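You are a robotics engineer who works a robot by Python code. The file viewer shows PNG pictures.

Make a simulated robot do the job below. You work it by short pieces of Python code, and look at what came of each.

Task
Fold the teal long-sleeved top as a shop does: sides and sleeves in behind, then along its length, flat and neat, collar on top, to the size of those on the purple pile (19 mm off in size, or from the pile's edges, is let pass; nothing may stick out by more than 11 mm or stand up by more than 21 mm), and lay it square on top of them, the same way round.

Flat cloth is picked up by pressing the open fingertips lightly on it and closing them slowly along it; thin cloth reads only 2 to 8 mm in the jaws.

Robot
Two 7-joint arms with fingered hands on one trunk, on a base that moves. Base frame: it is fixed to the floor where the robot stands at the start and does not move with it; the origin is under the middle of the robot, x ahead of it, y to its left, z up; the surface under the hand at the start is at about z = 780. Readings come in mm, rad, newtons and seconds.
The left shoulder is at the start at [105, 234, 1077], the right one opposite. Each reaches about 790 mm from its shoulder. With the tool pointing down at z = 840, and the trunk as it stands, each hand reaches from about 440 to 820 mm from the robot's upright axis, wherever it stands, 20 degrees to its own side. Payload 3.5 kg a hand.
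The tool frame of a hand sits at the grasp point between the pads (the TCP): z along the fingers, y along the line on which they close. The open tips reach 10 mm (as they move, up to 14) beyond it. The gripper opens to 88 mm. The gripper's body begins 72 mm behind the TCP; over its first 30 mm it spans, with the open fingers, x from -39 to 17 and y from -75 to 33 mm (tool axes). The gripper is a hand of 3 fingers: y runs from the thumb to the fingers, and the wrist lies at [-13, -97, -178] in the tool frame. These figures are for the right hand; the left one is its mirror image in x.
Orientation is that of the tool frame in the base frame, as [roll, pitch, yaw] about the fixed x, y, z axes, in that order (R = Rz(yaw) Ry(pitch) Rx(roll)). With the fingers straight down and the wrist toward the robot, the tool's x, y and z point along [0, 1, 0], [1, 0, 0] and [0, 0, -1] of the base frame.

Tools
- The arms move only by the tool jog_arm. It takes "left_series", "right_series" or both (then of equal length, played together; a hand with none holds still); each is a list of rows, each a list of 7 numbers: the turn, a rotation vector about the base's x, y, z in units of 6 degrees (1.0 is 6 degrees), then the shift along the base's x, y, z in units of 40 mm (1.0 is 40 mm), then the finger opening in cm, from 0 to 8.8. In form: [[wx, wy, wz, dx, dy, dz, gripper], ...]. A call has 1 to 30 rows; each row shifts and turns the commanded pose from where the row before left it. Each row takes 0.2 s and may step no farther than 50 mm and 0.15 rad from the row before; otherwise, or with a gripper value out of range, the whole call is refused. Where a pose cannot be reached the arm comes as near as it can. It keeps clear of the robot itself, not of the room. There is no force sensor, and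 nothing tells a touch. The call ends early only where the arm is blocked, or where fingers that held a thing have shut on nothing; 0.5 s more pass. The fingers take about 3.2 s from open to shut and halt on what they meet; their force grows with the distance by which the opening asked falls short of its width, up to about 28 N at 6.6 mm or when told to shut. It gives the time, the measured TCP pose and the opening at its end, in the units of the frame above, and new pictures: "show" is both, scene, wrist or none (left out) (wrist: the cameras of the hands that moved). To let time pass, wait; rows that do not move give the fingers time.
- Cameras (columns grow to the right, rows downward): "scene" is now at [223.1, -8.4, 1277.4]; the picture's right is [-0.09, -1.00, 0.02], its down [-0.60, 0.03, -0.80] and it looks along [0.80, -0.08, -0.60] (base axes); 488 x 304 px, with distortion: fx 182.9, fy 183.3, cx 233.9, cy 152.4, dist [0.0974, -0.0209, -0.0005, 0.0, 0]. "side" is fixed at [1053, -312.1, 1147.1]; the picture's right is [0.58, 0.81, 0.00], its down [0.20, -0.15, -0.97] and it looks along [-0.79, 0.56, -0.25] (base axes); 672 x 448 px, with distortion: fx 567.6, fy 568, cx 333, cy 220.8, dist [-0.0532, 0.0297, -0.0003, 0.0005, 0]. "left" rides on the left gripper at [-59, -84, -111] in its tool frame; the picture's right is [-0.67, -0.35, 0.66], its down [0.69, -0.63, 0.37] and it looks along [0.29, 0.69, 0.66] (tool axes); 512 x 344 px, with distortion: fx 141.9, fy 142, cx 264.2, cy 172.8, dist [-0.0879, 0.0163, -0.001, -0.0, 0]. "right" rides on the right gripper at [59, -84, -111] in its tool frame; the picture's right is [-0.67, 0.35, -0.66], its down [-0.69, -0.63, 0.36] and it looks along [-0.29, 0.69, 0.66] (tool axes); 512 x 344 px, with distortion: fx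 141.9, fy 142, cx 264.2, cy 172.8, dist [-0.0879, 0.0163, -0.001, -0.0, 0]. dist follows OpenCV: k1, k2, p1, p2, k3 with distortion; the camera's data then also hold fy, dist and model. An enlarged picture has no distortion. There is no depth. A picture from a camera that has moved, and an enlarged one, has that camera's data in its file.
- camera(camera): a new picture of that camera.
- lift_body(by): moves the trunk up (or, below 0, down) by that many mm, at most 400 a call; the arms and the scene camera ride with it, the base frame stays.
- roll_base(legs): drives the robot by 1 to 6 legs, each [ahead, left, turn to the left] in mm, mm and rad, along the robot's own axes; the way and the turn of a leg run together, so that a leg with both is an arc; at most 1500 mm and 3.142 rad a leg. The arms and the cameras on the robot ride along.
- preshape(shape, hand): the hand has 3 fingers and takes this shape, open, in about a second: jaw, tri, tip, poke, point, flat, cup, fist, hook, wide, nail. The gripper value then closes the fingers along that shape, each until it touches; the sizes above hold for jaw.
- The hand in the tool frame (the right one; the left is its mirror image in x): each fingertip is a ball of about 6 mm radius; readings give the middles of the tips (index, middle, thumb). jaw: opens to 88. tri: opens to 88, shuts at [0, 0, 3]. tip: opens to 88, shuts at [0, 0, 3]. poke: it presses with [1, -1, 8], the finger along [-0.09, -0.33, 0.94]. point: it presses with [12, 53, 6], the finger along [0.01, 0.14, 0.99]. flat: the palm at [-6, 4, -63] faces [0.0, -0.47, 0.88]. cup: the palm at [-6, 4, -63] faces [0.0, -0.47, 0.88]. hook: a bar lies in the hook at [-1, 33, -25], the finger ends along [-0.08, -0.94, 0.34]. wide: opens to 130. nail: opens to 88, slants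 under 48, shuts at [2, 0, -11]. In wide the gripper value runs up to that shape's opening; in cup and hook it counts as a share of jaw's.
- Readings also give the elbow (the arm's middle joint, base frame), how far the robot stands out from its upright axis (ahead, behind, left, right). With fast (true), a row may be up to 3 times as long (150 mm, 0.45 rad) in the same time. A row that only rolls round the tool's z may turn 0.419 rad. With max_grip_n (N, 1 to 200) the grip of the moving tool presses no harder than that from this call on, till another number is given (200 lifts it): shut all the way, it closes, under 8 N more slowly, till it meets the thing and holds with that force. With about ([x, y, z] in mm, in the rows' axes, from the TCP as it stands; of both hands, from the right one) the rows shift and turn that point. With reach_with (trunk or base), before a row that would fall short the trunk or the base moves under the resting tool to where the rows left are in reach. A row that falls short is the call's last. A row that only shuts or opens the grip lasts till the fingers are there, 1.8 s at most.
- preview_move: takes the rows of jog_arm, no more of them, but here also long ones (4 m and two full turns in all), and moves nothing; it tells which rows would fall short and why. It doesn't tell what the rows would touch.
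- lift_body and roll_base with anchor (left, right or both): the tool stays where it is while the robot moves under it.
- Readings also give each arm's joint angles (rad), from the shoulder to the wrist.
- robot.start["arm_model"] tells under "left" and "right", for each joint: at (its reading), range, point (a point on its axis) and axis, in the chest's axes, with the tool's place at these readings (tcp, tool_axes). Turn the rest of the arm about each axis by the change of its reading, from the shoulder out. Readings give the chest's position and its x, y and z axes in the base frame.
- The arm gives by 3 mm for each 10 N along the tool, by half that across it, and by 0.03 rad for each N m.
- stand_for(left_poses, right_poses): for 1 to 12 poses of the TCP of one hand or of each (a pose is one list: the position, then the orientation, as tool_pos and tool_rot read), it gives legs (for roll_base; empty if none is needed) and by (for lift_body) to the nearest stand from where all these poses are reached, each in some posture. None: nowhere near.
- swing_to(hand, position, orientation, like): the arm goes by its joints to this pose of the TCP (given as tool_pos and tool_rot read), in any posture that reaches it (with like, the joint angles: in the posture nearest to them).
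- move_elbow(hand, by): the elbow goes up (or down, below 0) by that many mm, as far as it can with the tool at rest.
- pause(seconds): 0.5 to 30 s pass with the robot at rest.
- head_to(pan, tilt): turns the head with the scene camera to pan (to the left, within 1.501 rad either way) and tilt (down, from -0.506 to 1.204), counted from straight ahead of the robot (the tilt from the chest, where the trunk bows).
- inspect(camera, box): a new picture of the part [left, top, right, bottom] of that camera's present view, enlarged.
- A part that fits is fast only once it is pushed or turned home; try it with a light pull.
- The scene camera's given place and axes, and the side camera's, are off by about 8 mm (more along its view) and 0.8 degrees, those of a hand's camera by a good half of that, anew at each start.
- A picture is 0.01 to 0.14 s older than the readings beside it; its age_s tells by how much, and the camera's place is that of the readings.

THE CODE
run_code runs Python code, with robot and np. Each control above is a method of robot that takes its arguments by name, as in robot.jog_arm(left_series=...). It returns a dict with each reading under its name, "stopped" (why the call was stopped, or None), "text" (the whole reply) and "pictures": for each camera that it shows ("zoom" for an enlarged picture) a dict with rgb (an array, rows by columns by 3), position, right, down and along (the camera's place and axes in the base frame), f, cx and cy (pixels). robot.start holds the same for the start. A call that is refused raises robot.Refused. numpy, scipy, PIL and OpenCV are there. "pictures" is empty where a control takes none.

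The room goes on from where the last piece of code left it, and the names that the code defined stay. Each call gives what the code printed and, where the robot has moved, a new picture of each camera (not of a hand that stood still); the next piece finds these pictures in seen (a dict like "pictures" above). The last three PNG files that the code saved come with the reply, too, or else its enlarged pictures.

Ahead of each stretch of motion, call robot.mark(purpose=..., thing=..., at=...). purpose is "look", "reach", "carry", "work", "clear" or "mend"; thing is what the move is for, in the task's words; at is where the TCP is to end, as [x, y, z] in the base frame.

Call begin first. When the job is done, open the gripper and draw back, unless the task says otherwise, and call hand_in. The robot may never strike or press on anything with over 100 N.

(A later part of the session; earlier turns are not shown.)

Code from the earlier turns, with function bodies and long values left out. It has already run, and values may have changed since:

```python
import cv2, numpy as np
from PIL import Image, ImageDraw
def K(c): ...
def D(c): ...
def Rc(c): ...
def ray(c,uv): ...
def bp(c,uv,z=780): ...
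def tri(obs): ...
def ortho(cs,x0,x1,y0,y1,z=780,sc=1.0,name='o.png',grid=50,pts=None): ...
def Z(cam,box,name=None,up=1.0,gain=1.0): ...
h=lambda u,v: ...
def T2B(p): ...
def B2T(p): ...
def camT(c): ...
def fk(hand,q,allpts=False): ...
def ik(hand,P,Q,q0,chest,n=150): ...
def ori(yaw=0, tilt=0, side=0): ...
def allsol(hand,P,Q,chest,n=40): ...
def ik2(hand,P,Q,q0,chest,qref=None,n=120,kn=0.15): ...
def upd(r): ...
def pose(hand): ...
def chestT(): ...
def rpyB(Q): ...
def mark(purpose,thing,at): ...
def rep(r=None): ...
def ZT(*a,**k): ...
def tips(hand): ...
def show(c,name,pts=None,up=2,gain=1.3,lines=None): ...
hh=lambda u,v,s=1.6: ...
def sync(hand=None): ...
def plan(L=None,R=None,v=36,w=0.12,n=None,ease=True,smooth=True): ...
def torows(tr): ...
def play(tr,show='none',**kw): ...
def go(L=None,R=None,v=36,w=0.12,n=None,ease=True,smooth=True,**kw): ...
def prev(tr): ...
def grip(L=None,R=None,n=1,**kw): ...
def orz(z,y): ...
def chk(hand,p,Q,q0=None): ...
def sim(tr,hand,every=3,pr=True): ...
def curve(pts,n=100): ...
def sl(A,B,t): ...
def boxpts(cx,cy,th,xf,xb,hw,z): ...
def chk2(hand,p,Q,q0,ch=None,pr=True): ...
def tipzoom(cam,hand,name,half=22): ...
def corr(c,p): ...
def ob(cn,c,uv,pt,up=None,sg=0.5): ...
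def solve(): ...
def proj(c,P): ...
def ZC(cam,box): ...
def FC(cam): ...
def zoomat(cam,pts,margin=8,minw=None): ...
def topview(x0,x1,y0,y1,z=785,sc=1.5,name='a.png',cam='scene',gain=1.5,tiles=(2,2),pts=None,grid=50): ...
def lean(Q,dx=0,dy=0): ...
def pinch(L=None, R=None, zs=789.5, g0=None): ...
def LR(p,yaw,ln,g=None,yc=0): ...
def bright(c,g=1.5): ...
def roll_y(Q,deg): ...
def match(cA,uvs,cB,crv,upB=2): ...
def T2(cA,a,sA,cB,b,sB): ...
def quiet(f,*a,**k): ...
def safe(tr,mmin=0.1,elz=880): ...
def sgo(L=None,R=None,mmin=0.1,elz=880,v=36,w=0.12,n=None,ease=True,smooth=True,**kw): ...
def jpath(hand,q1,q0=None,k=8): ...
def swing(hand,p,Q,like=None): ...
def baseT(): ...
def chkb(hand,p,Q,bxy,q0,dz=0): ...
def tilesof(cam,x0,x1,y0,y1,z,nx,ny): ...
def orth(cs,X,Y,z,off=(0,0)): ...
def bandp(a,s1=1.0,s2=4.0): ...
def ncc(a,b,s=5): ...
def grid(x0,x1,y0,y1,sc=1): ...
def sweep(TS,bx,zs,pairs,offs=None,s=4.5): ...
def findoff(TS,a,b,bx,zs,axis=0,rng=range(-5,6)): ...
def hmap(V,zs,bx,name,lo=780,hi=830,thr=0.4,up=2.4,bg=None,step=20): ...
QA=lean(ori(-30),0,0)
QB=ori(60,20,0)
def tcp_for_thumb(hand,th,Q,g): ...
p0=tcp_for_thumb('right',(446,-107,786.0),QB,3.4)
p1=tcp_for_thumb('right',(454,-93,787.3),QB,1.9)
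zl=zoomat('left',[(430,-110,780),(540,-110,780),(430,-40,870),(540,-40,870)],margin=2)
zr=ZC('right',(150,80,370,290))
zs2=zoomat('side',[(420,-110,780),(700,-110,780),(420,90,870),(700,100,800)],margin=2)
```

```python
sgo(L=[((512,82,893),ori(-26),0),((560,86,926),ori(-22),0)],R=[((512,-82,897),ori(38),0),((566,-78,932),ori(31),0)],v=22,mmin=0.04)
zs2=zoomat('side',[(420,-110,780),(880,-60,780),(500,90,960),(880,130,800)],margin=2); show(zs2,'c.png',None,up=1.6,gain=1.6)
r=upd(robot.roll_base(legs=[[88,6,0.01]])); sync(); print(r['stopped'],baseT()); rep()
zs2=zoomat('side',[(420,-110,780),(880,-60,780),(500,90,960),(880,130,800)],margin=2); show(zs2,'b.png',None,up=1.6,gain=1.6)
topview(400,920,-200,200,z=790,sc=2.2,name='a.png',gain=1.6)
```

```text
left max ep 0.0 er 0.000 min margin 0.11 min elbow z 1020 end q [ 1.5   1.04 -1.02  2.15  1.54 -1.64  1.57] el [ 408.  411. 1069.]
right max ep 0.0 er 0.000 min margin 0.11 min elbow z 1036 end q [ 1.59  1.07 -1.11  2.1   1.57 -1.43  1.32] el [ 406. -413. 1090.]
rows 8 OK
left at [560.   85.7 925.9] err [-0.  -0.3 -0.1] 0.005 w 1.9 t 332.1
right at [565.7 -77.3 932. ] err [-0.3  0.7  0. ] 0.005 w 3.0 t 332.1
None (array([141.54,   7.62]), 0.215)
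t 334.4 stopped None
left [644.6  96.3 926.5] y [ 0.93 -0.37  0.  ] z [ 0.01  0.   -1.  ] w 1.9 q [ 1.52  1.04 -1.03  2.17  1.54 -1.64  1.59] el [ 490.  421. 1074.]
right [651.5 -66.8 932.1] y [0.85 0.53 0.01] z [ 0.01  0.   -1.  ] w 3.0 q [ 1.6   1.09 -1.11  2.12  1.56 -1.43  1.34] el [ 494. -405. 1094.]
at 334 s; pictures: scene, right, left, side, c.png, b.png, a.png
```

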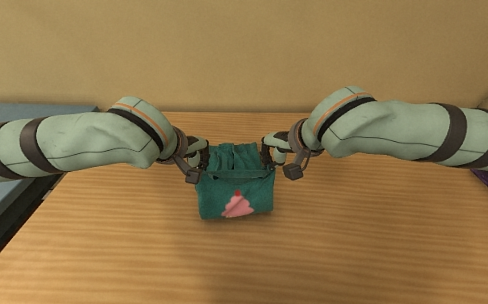

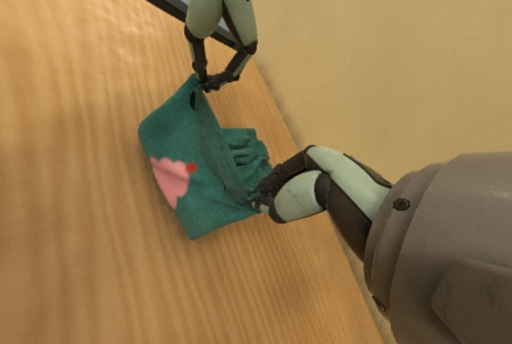

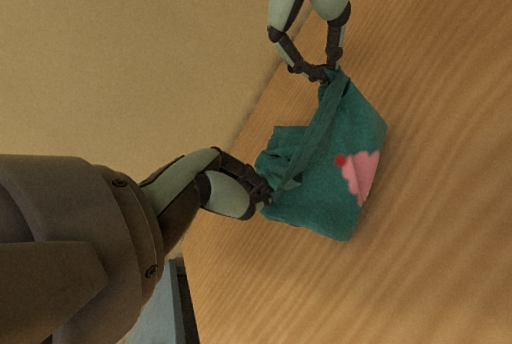

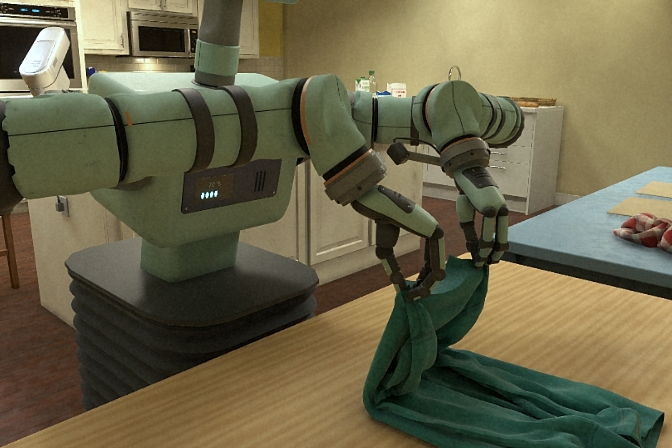

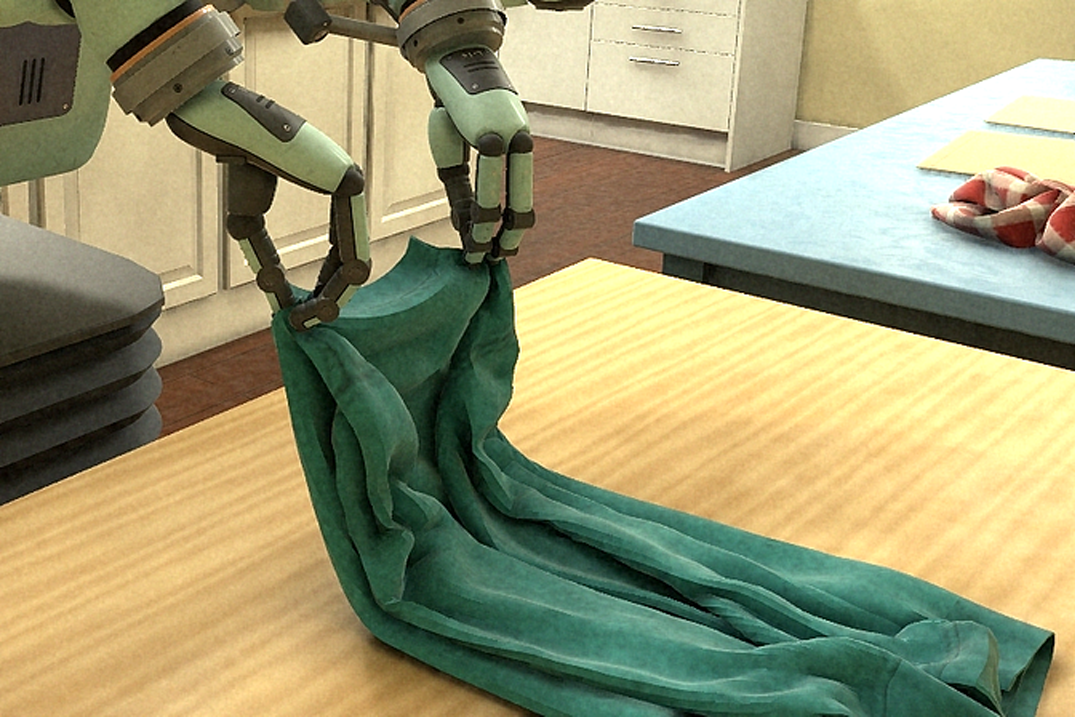

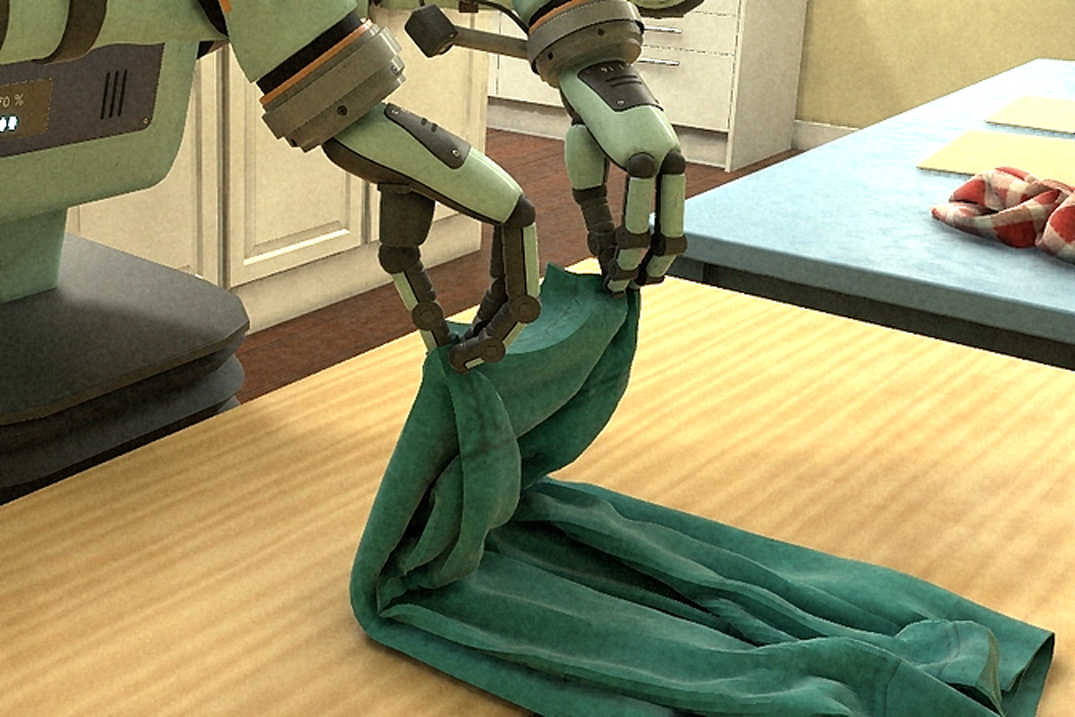

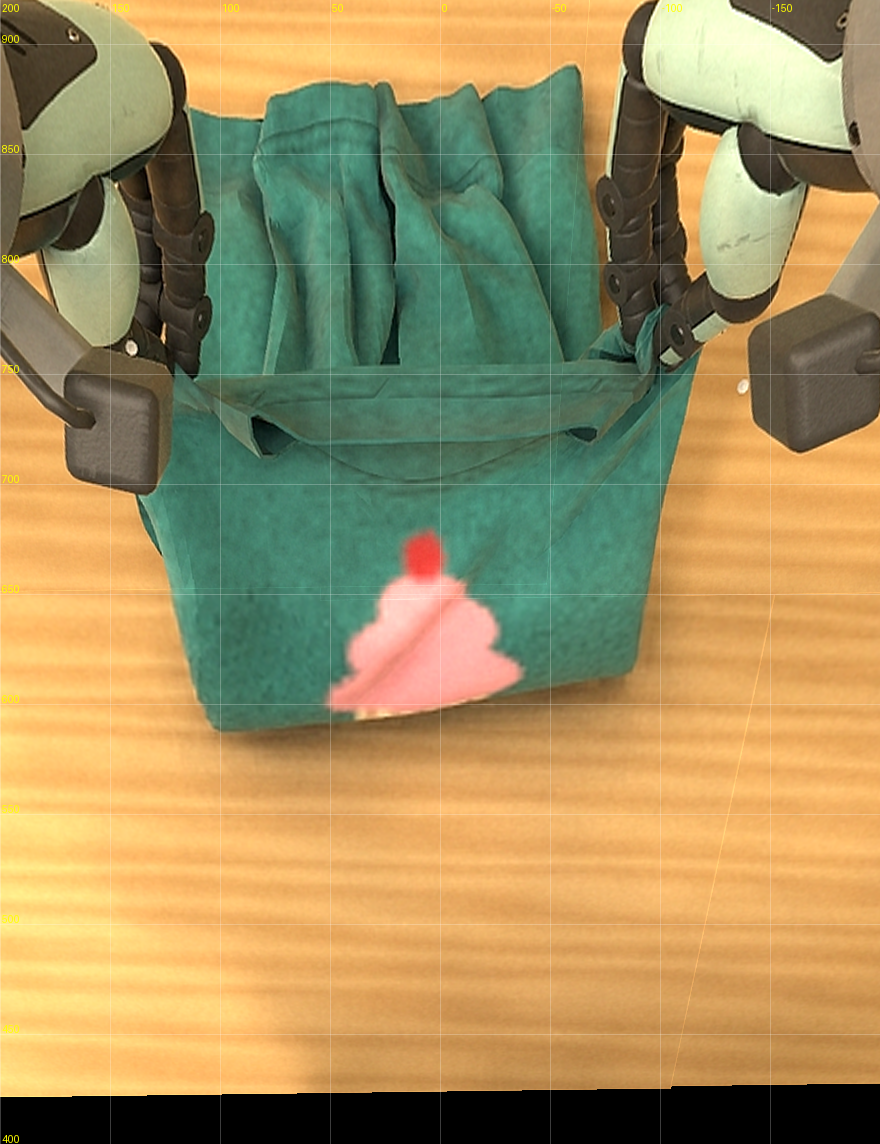

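```python
QLe=lean(ori(-8),-20,0);QRe=lean(ori(17),-14,0)
tr=plan(L=[((740,103,905),lean(ori(-14),-8,0),0),((800,108,865),lean(ori(-9),-17,0),0),((816,109,840),QLe,0)],
        R=[((760,-59,910),lean(ori(24),-6,0),0),((828,-54,868),lean(ori(18),-12,0),0),((846,-53,842),QRe,0)],v=[22,18,12])
if safe(tr,0.1):
    play(tr)
    zs2=zoomat('side',[(600,-110,780),(890,-60,780),(620,110,880),(890,130,860)],margin=2); show(zs2,'b.png',None,up=1.6,gain=1.6)
    topview(560,940,-140,180,z=800,sc=3,name='a.png',gain=1.6)
    zl=FC('left');zr=FC('right')
    Image.fromarray(np.clip(np.vstack([zl['rgb'],zr['rgb']])*1.7,0,255).astype(np.uint8)).resize((768,1032)).save('c.png')
```

```text
left max ep 0.0 er 0.000 min margin 0.40 min elbow z 1036 end q [ 1.59  0.55 -1.07  0.91  1.71 -1.57  1.  ] el [ 543.  285. 1036.]
right max ep 0.0 er 0.000 min margin 0.45 min elbow z 1044 end q [ 1.65  0.46 -1.14  0.73  1.72 -1.35  0.73] el [ 552. -234. 1044.]
rows 14 OK
left at [816.4 108.9 839.5] err [ 0.4 -0.1 -0.5] 0.004 w 0.0 t 337.8
right at [847.6 -52.4 840.9] err [ 1.6  0.6 -1.1] 0.005 w 2.7 t 337.8
at 340 s; pictures: scene, right, left, side, b.png, a.png, c.png
```

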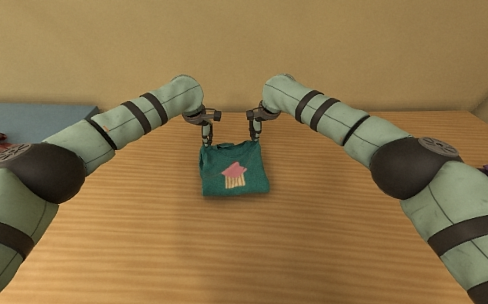

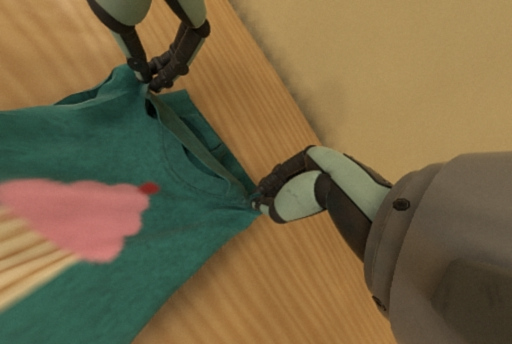

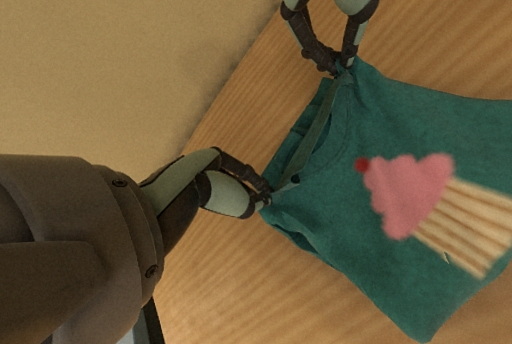

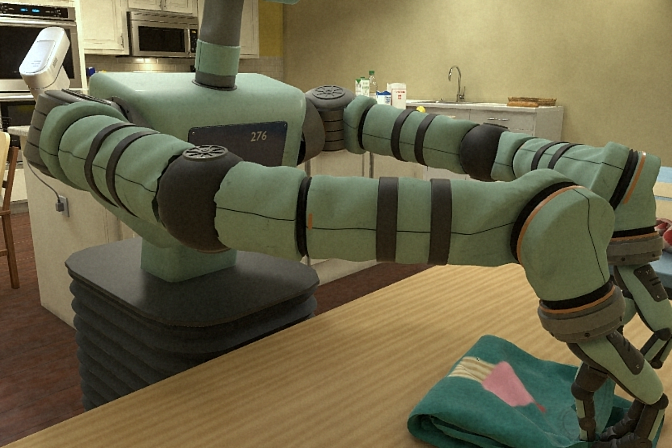

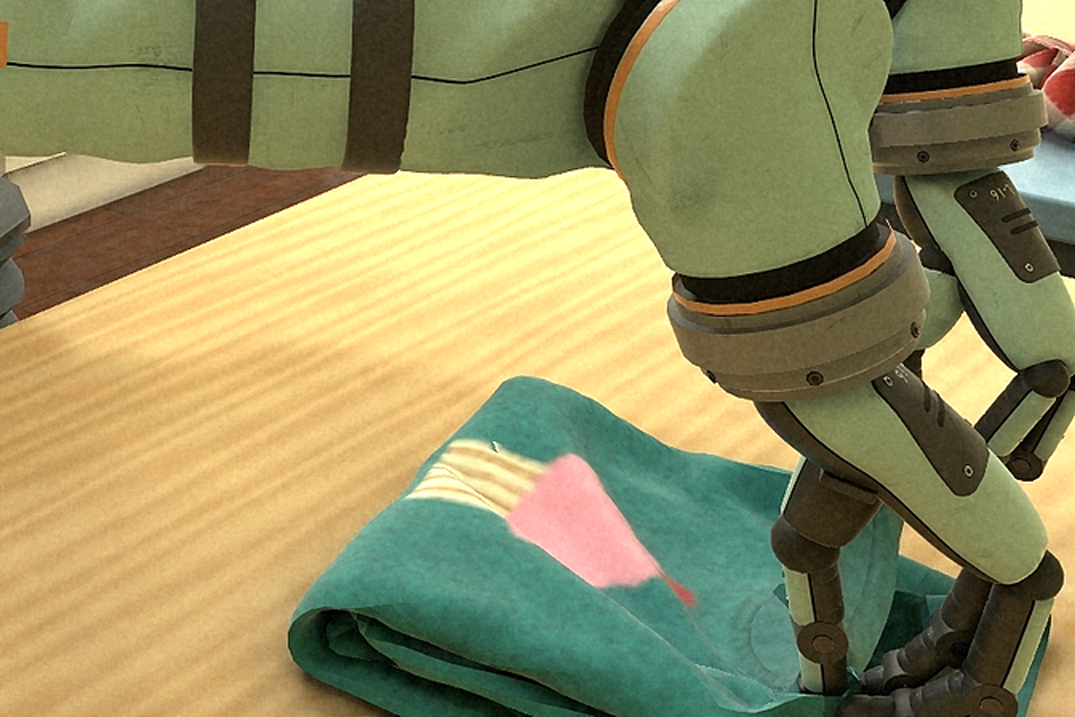

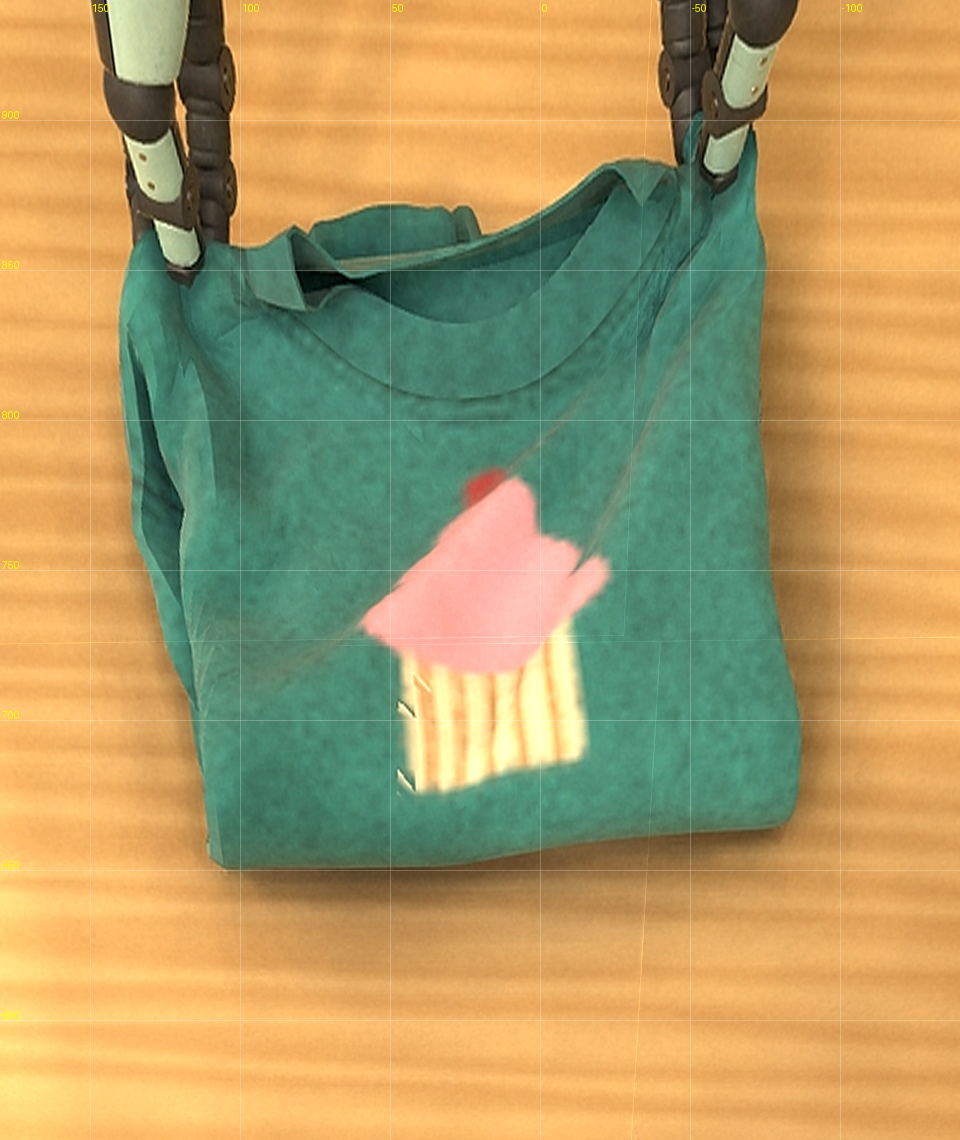

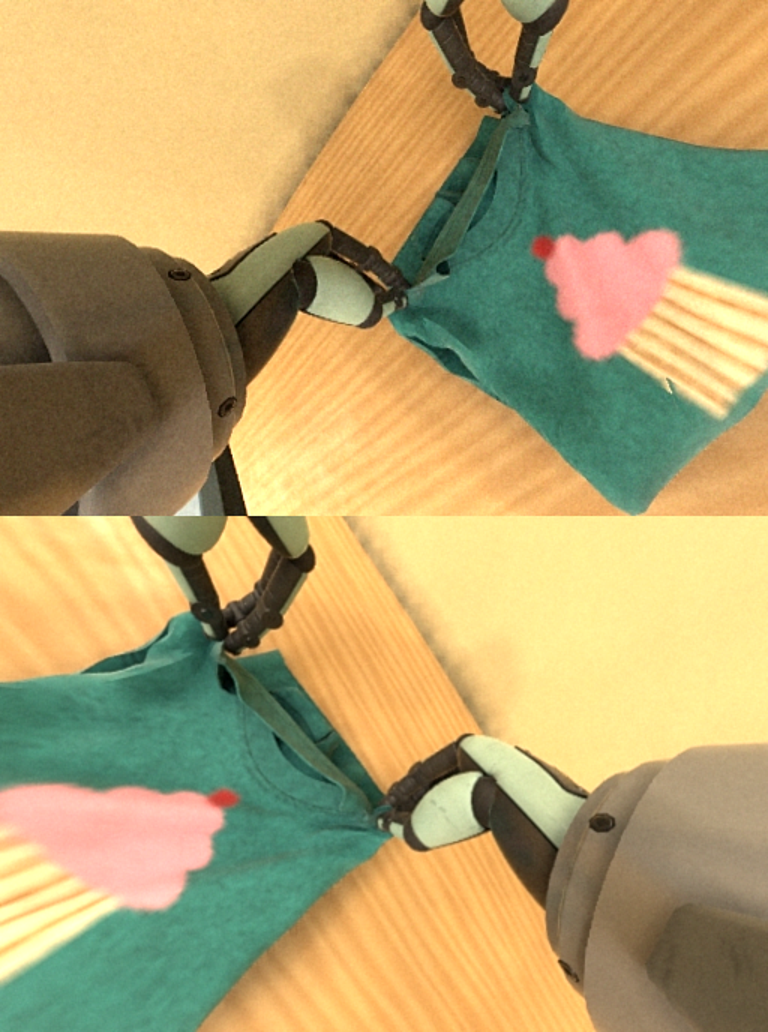

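```python
zl=ZC('left',(230,150,430,344)); show(zl,'a.png',None,up=2,gain=2.0)
zs1=zoomat('scene',[(680,150,790),(680,60,790),(860,150,850),(860,60,850)],margin=2); show(zs1,'b.png',None,up=2,gain=2.0)
zr=ZC('right',(40,40,260,190)); show(zr,'c.png',None,up=2,gain=2.0)
```

```text
at 345 s; pictures: a.png, b.png, c.png
```

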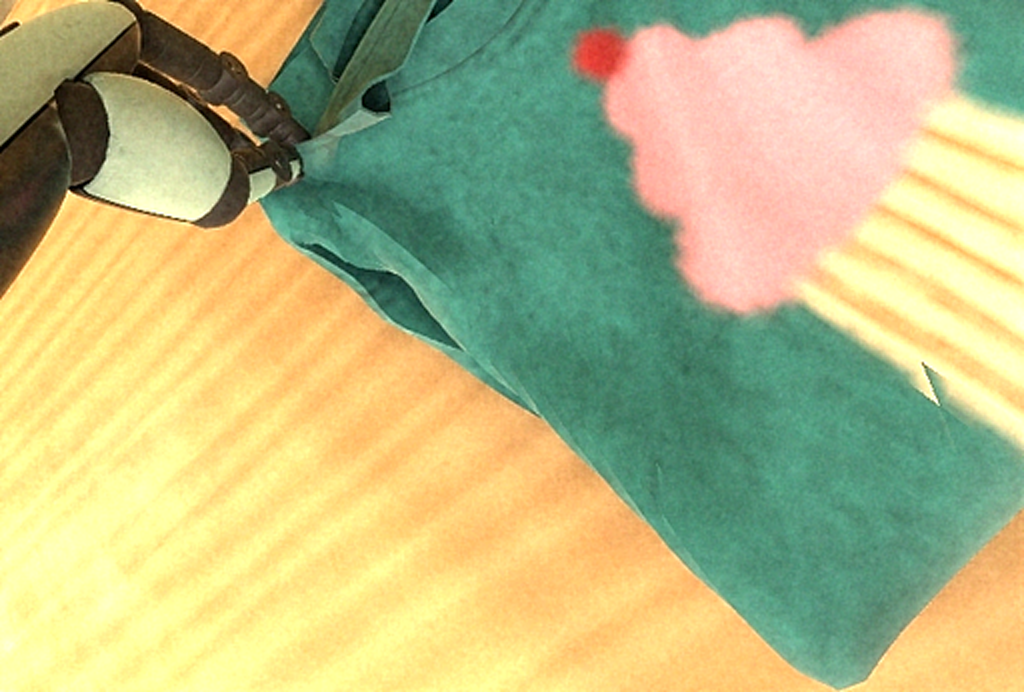

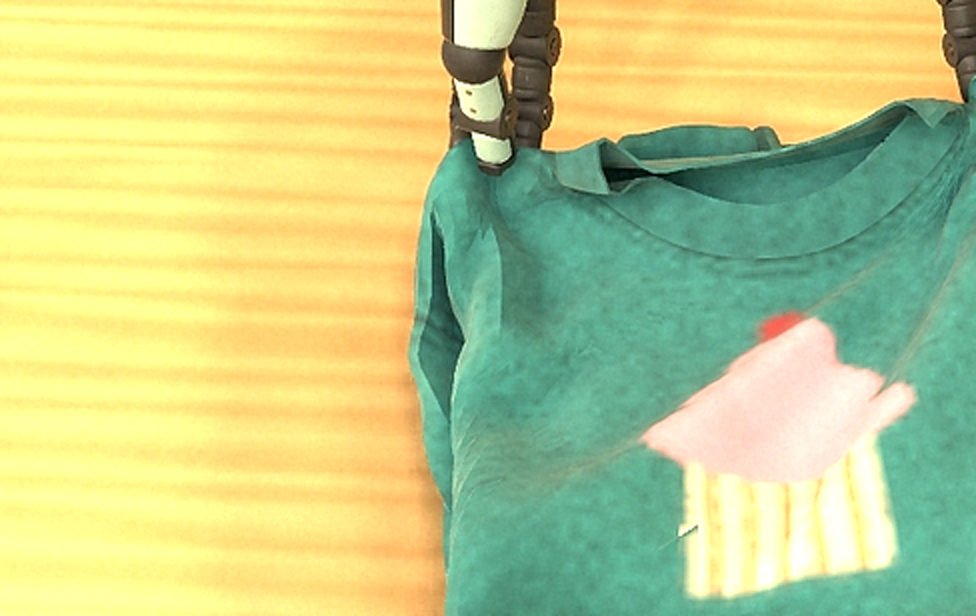

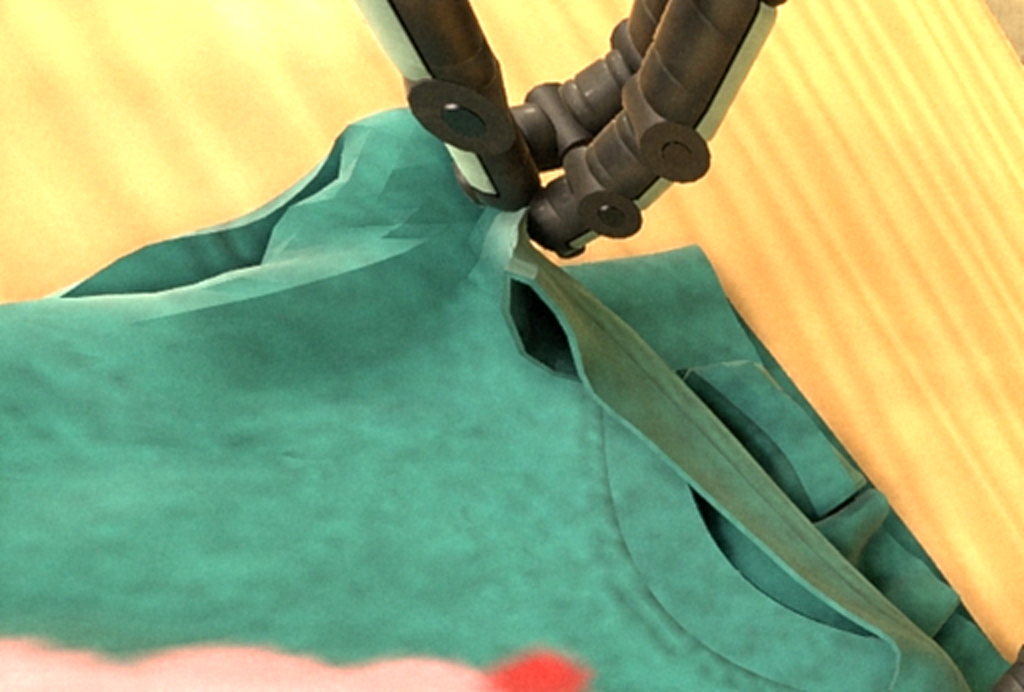

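```python
T2(zs1,(410,355),2,zl,(378,318),2)
T2(zs1,(410,355),2,zr,(145,243),2)
T2(zs1,(432,180),2,zl,(290,245),2)
T2(zs1,(432,180),2,zr,(345,128),2)
T2(zs1,(463,345),2,zl,(425,295),2)
T2(zs1,(463,345),2,zr,(262,265),2)
T2(zs1,(448,430),2,zl,(465,350),2)
T2(zs1,(450,510),2,zl,(538,415),2)
T2(zs1,(779,328),2,zl,(600,54),2)
T2(zs1,(605,140),2,zl,(375,82),2)
T2(zs1,(607,193),2,zl,(390,113),2)
T2(zs1,(607,193),2,zr,(505,275),2)
print(bp(zr,np.array([h(697,246),h(728,298),h(870,485),h(1010,660)]),797).round())
print(bp(zr,np.array([h(697,246),h(728,298),h(870,485),h(1010,660)]),784).round())
```

```text
(410, 355) (378, 318) [762.6 135.3 801.8] [0.7 0.7]
(410, 355) (145, 243) [758.  133.3 806.8] [0. 0.]
(432, 180) (290, 245) [795.7 125.6 845. ] [1.4 1.4]
(432, 180) (345, 128) [797.3 125.9 841.2] [2.8 2.8]
(463, 345) (425, 295) [757.6 114.8 811.6] [1.5 1.5]
(463, 345) (262, 265) [769.  121.9 804.5] [5. 5.]
(448, 430) (465, 350) [736.4 120.3 797.3] [0.6 0.6]
(450, 510) (538, 415) [709.6 117.4 793.5] [1.4 1.4]
(779, 328) (600, 54) [769.8  17.7 808.6] [1.3 1.3]
(605, 140) (375, 82) [805.2  69.9 855. ] [3.3 3.3]
(607, 193) (390, 113) [801.5  72.9 835.2] [0.7 0.7]
(607, 193) (505, 275) [799.1  77.3 845.5] [7.2 7.2]
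[[865. 125. 797.]
 [864. 106. 797.]
 [869.  33. 797.]
 [878. -43. 797.]]
[[871. 135. 784.]
 [870. 115. 784.]
 [876.  37. 784.]
 [885. -44. 784.]]
at 345 s; pictures: none, as the robot has not moved
```

```python
QLe2=lean(ori(-8),-24,0);QRe2=lean(ori(17),-19,0)
sgo(L=[((820,96,853),lean(ori(-10),-20,-8),0),((824,84,842),lean(ori(-10),-21,-12),0),((824,88,826),lean(ori(-9),-22,-10),0),((823,104,816),QLe2,0)],
    R=[((845,-53,842),QRe,0),((844,-53,838),QRe,0),((843,-53,828),lean(ori(17),-17,0),0),((843,-53,818),QRe2,0)],v=9,w=0.08)
topview(560,940,-140,180,z=805,sc=3,name='a.png',gain=1.6)
zl=ZC('left',(200,60,450,344)); show(zl,'b.png',None,up=2,gain=2.0)
zr=ZC('right',(40,40,290,260)); show(zr,'c.png',None,up=2,gain=2.0)
```

```text
left max ep 0.0 er 0.000 min margin 0.60 min elbow z 1022 end q [ 1.61  0.42 -1.06  0.64  1.74 -1.57  0.86] el [ 547.  246. 1030.]
right max ep 0.0 er 0.000 min margin 0.46 min elbow z 1036 end q [ 1.65  0.34 -1.1   0.5   1.77 -1.39  0.61] el [ 551. -200. 1036.]
rows 10 OK
left at [823.3 104.3 815.3] err [ 0.3  0.3 -0.7] 0.005 w 0.0 t 351.8
right at [845.9 -51.8 816.9] err [ 2.9  1.2 -1.1] 0.005 w 2.7 t 351.8
at 354 s; pictures: scene, right, left, side, a.png, b.png, c.png
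```

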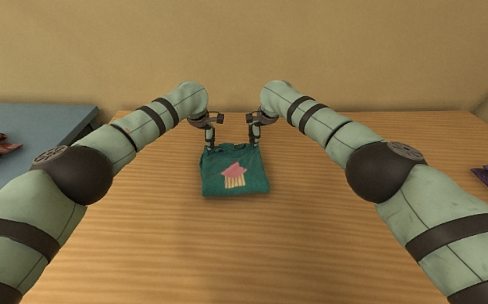

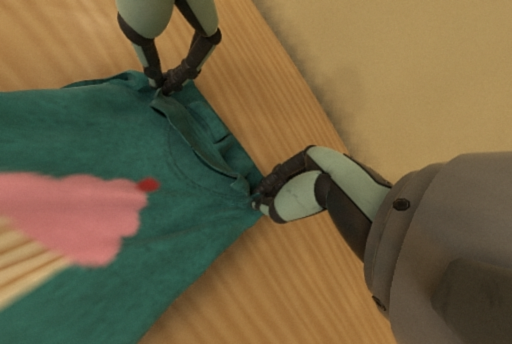

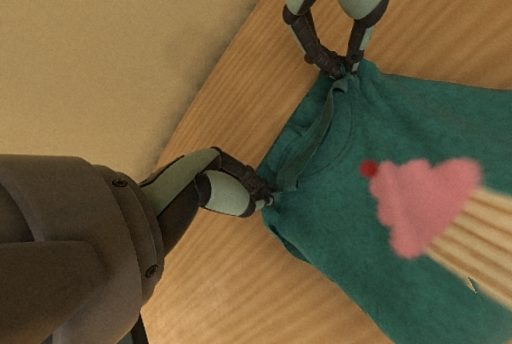

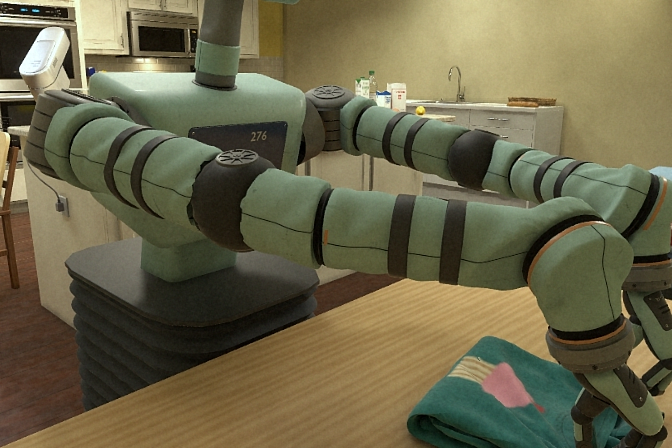

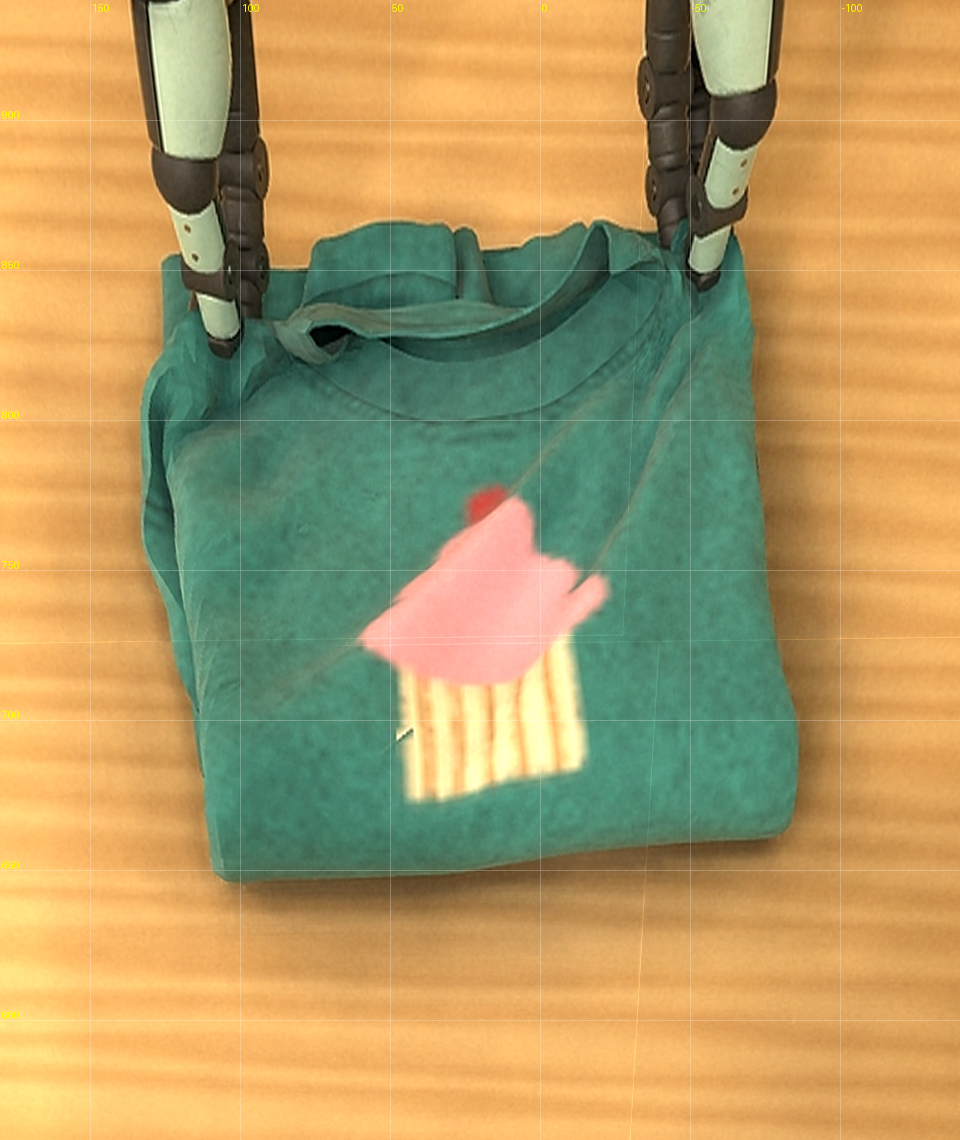

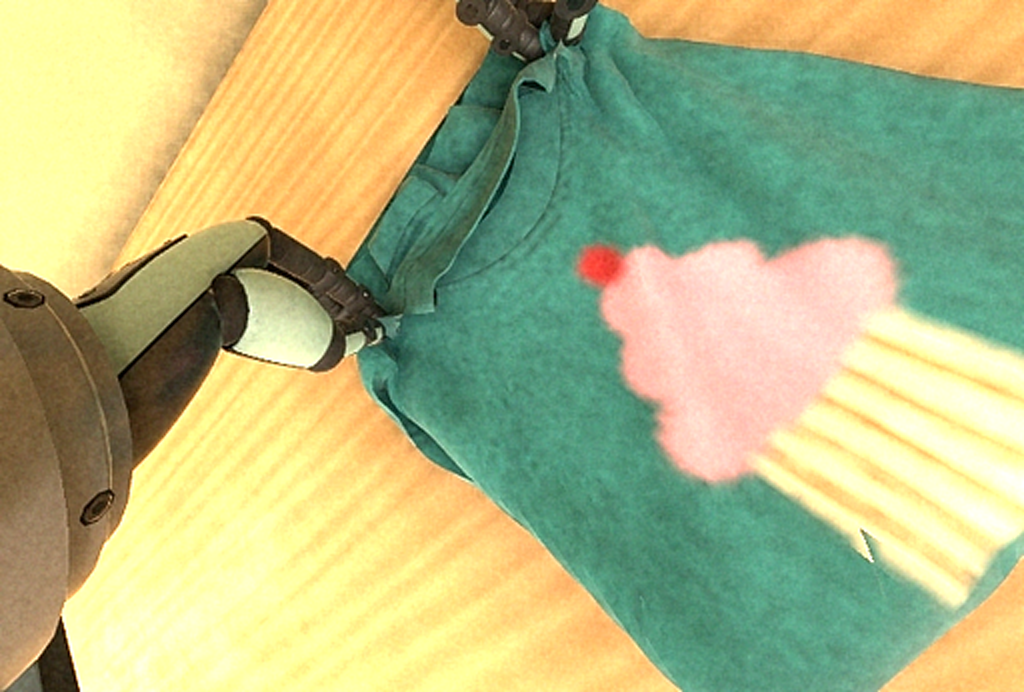

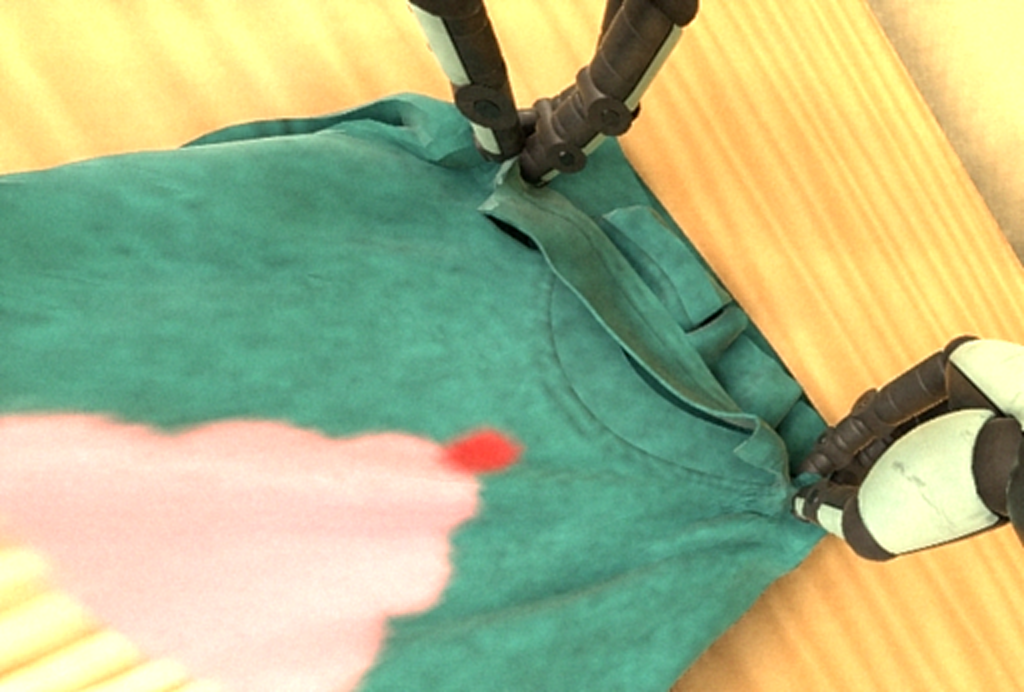

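```python
QLe3=lean(ori(-6),-25,0)
sgo(L=[((835,101,816),QLe3,0)],v=6,mmin=0.1)
topview(560,940,-140,180,z=805,sc=3,name='a.png',gain=1.6)
zl=ZC('left',(200,60,450,344)); show(zl,'b.png',None,up=2,gain=2.0)
zr=ZC('right',(40,40,290,260)); show(zr,'c.png',None,up=2,gain=2.0)
```

```text
left max ep 0.6 er 0.001 min margin 0.16 min elbow z 1031 end q [ 1.71  0.22 -1.03  0.19  1.74 -1.52  0.65] el [ 543.  181. 1047.]
rows 4 OK
left at [837.3 100.3 815.4] err [ 2.3 -0.7 -0.6] 0.002 w 0.0 t 356.0
at 359 s; pictures: scene, left, side, a.png, b.png, c.png
```

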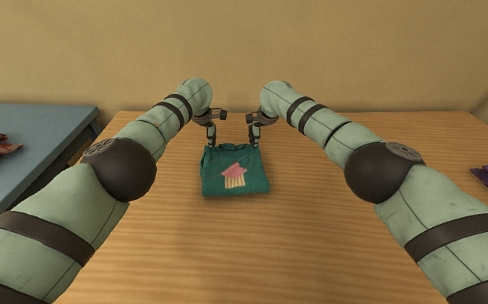

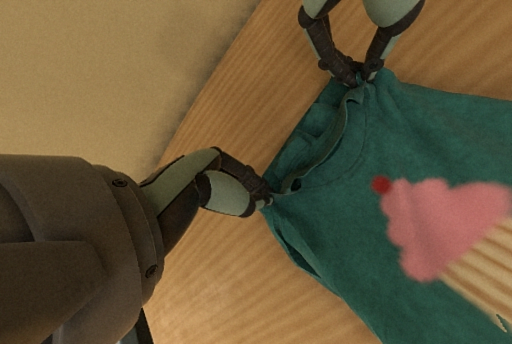

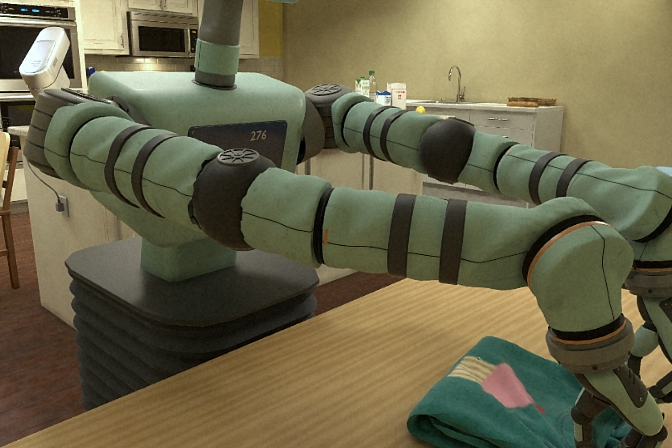

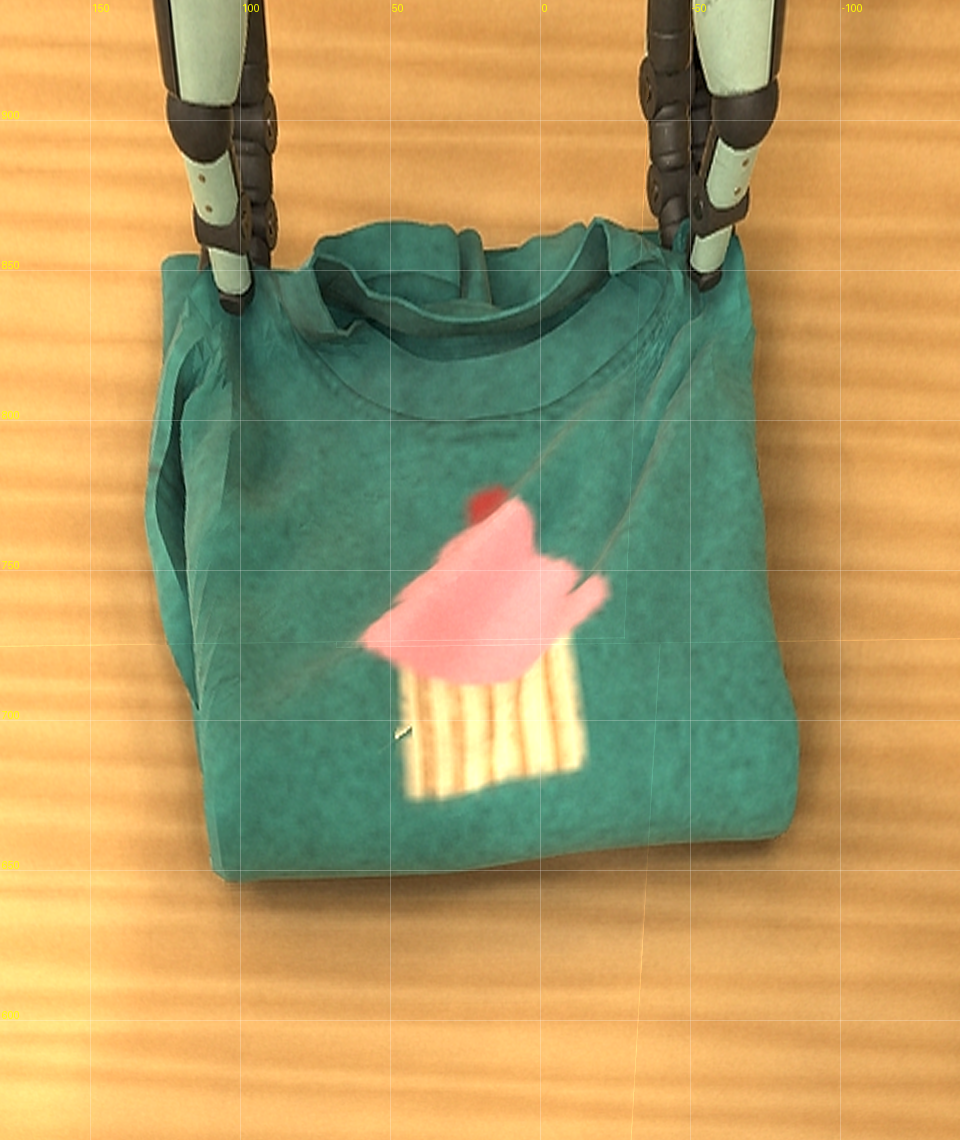

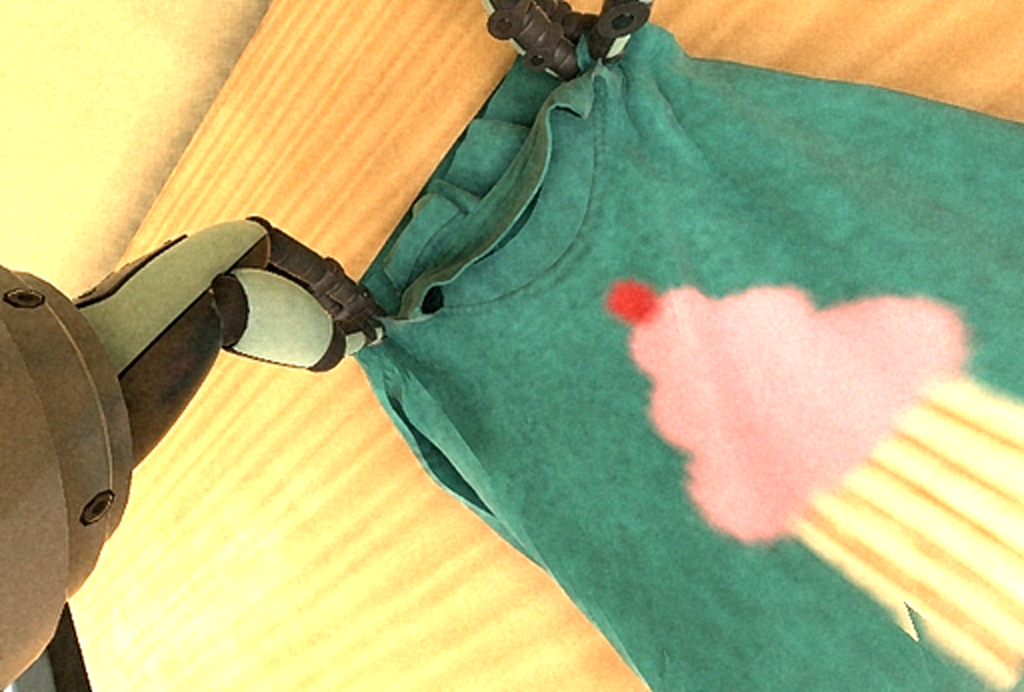

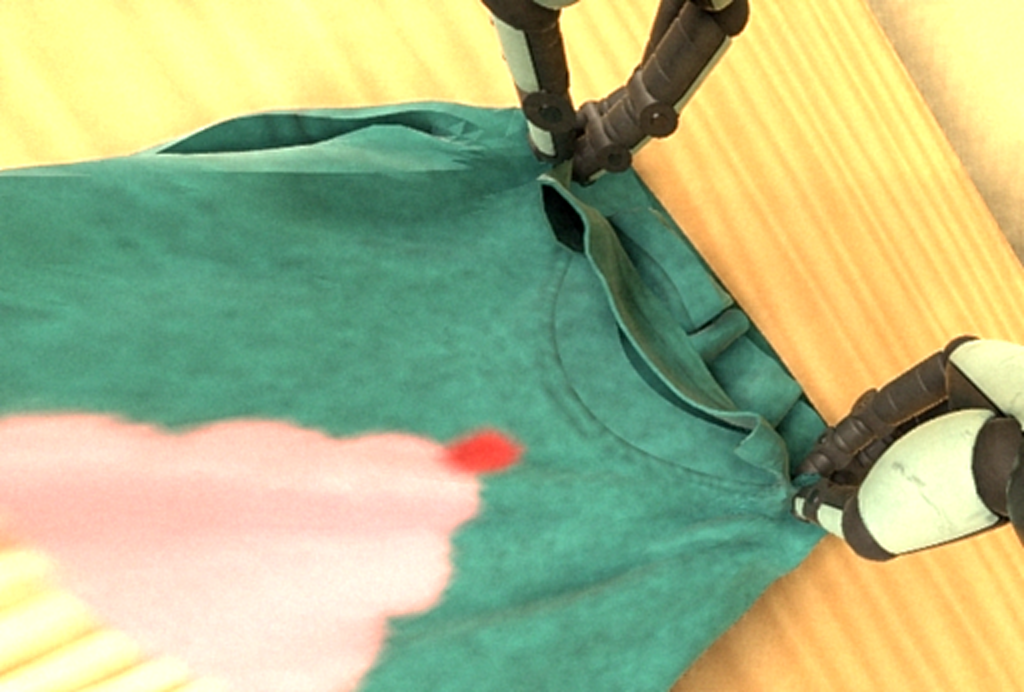

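```python
mark('clear','shoulders of the teal top',(740,190,880))
grip(L=1.8,R=1.8)
sgo(L=[((840,102,832),lean(ori(-8),-18,0),2.0),((832,112,868),lean(ori(-14),-8,0),2.0),((735,200,885),ori(-45),2.0)],
    R=[((850,-53,834),lean(ori(17),-14,0),2.0),((842,-60,870),lean(ori(20),-6,0),2.0),((745,-150,890),ori(42),2.0)],v=[10,20,32],mmin=0.1)
topview(560,940,-140,180,z=805,sc=3,name='a.png',gain=1.6)
zl=zoomat('left',[(640,130,780),(880,140,780),(640,-90,830),(880,-70,830)],margin=2); show(zl,'b.png',None,up=2,gain=2.0)
zr=zoomat('right',[(640,130,830),(880,140,830),(640,-90,780),(880,-70,780)],margin=2); show(zr,'c.png',None,up=2,gain=1.8)
```

```text
grip {'left_series': 19.2, 'right_series': 17.6} None t 360.7
left max ep 0.0 er 0.000 min margin 0.34 min elbow z 1022 end q [ 1.21  1.1  -0.78  1.69  1.77 -1.28  0.35] el [ 454.  456. 1022.]
right max ep 0.0 er 0.000 min margin 0.48 min elbow z 1037 end q [ 1.38  1.11 -1.    1.7   1.72 -1.17  0.5 ] el [ 478. -427. 1052.]
rows 10 OK
left at [735.1 200.4 884.4] err [ 0.1  0.4 -0.6] 0.004 w 20.2 t 363.8
right at [ 745.6 -149.6  889.3] err [ 0.6  0.4 -0.7] 0.006 w 18.9 t 363.8
at 364 s; pictures: scene, right, left, side, a.png, b.png, c.png
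```

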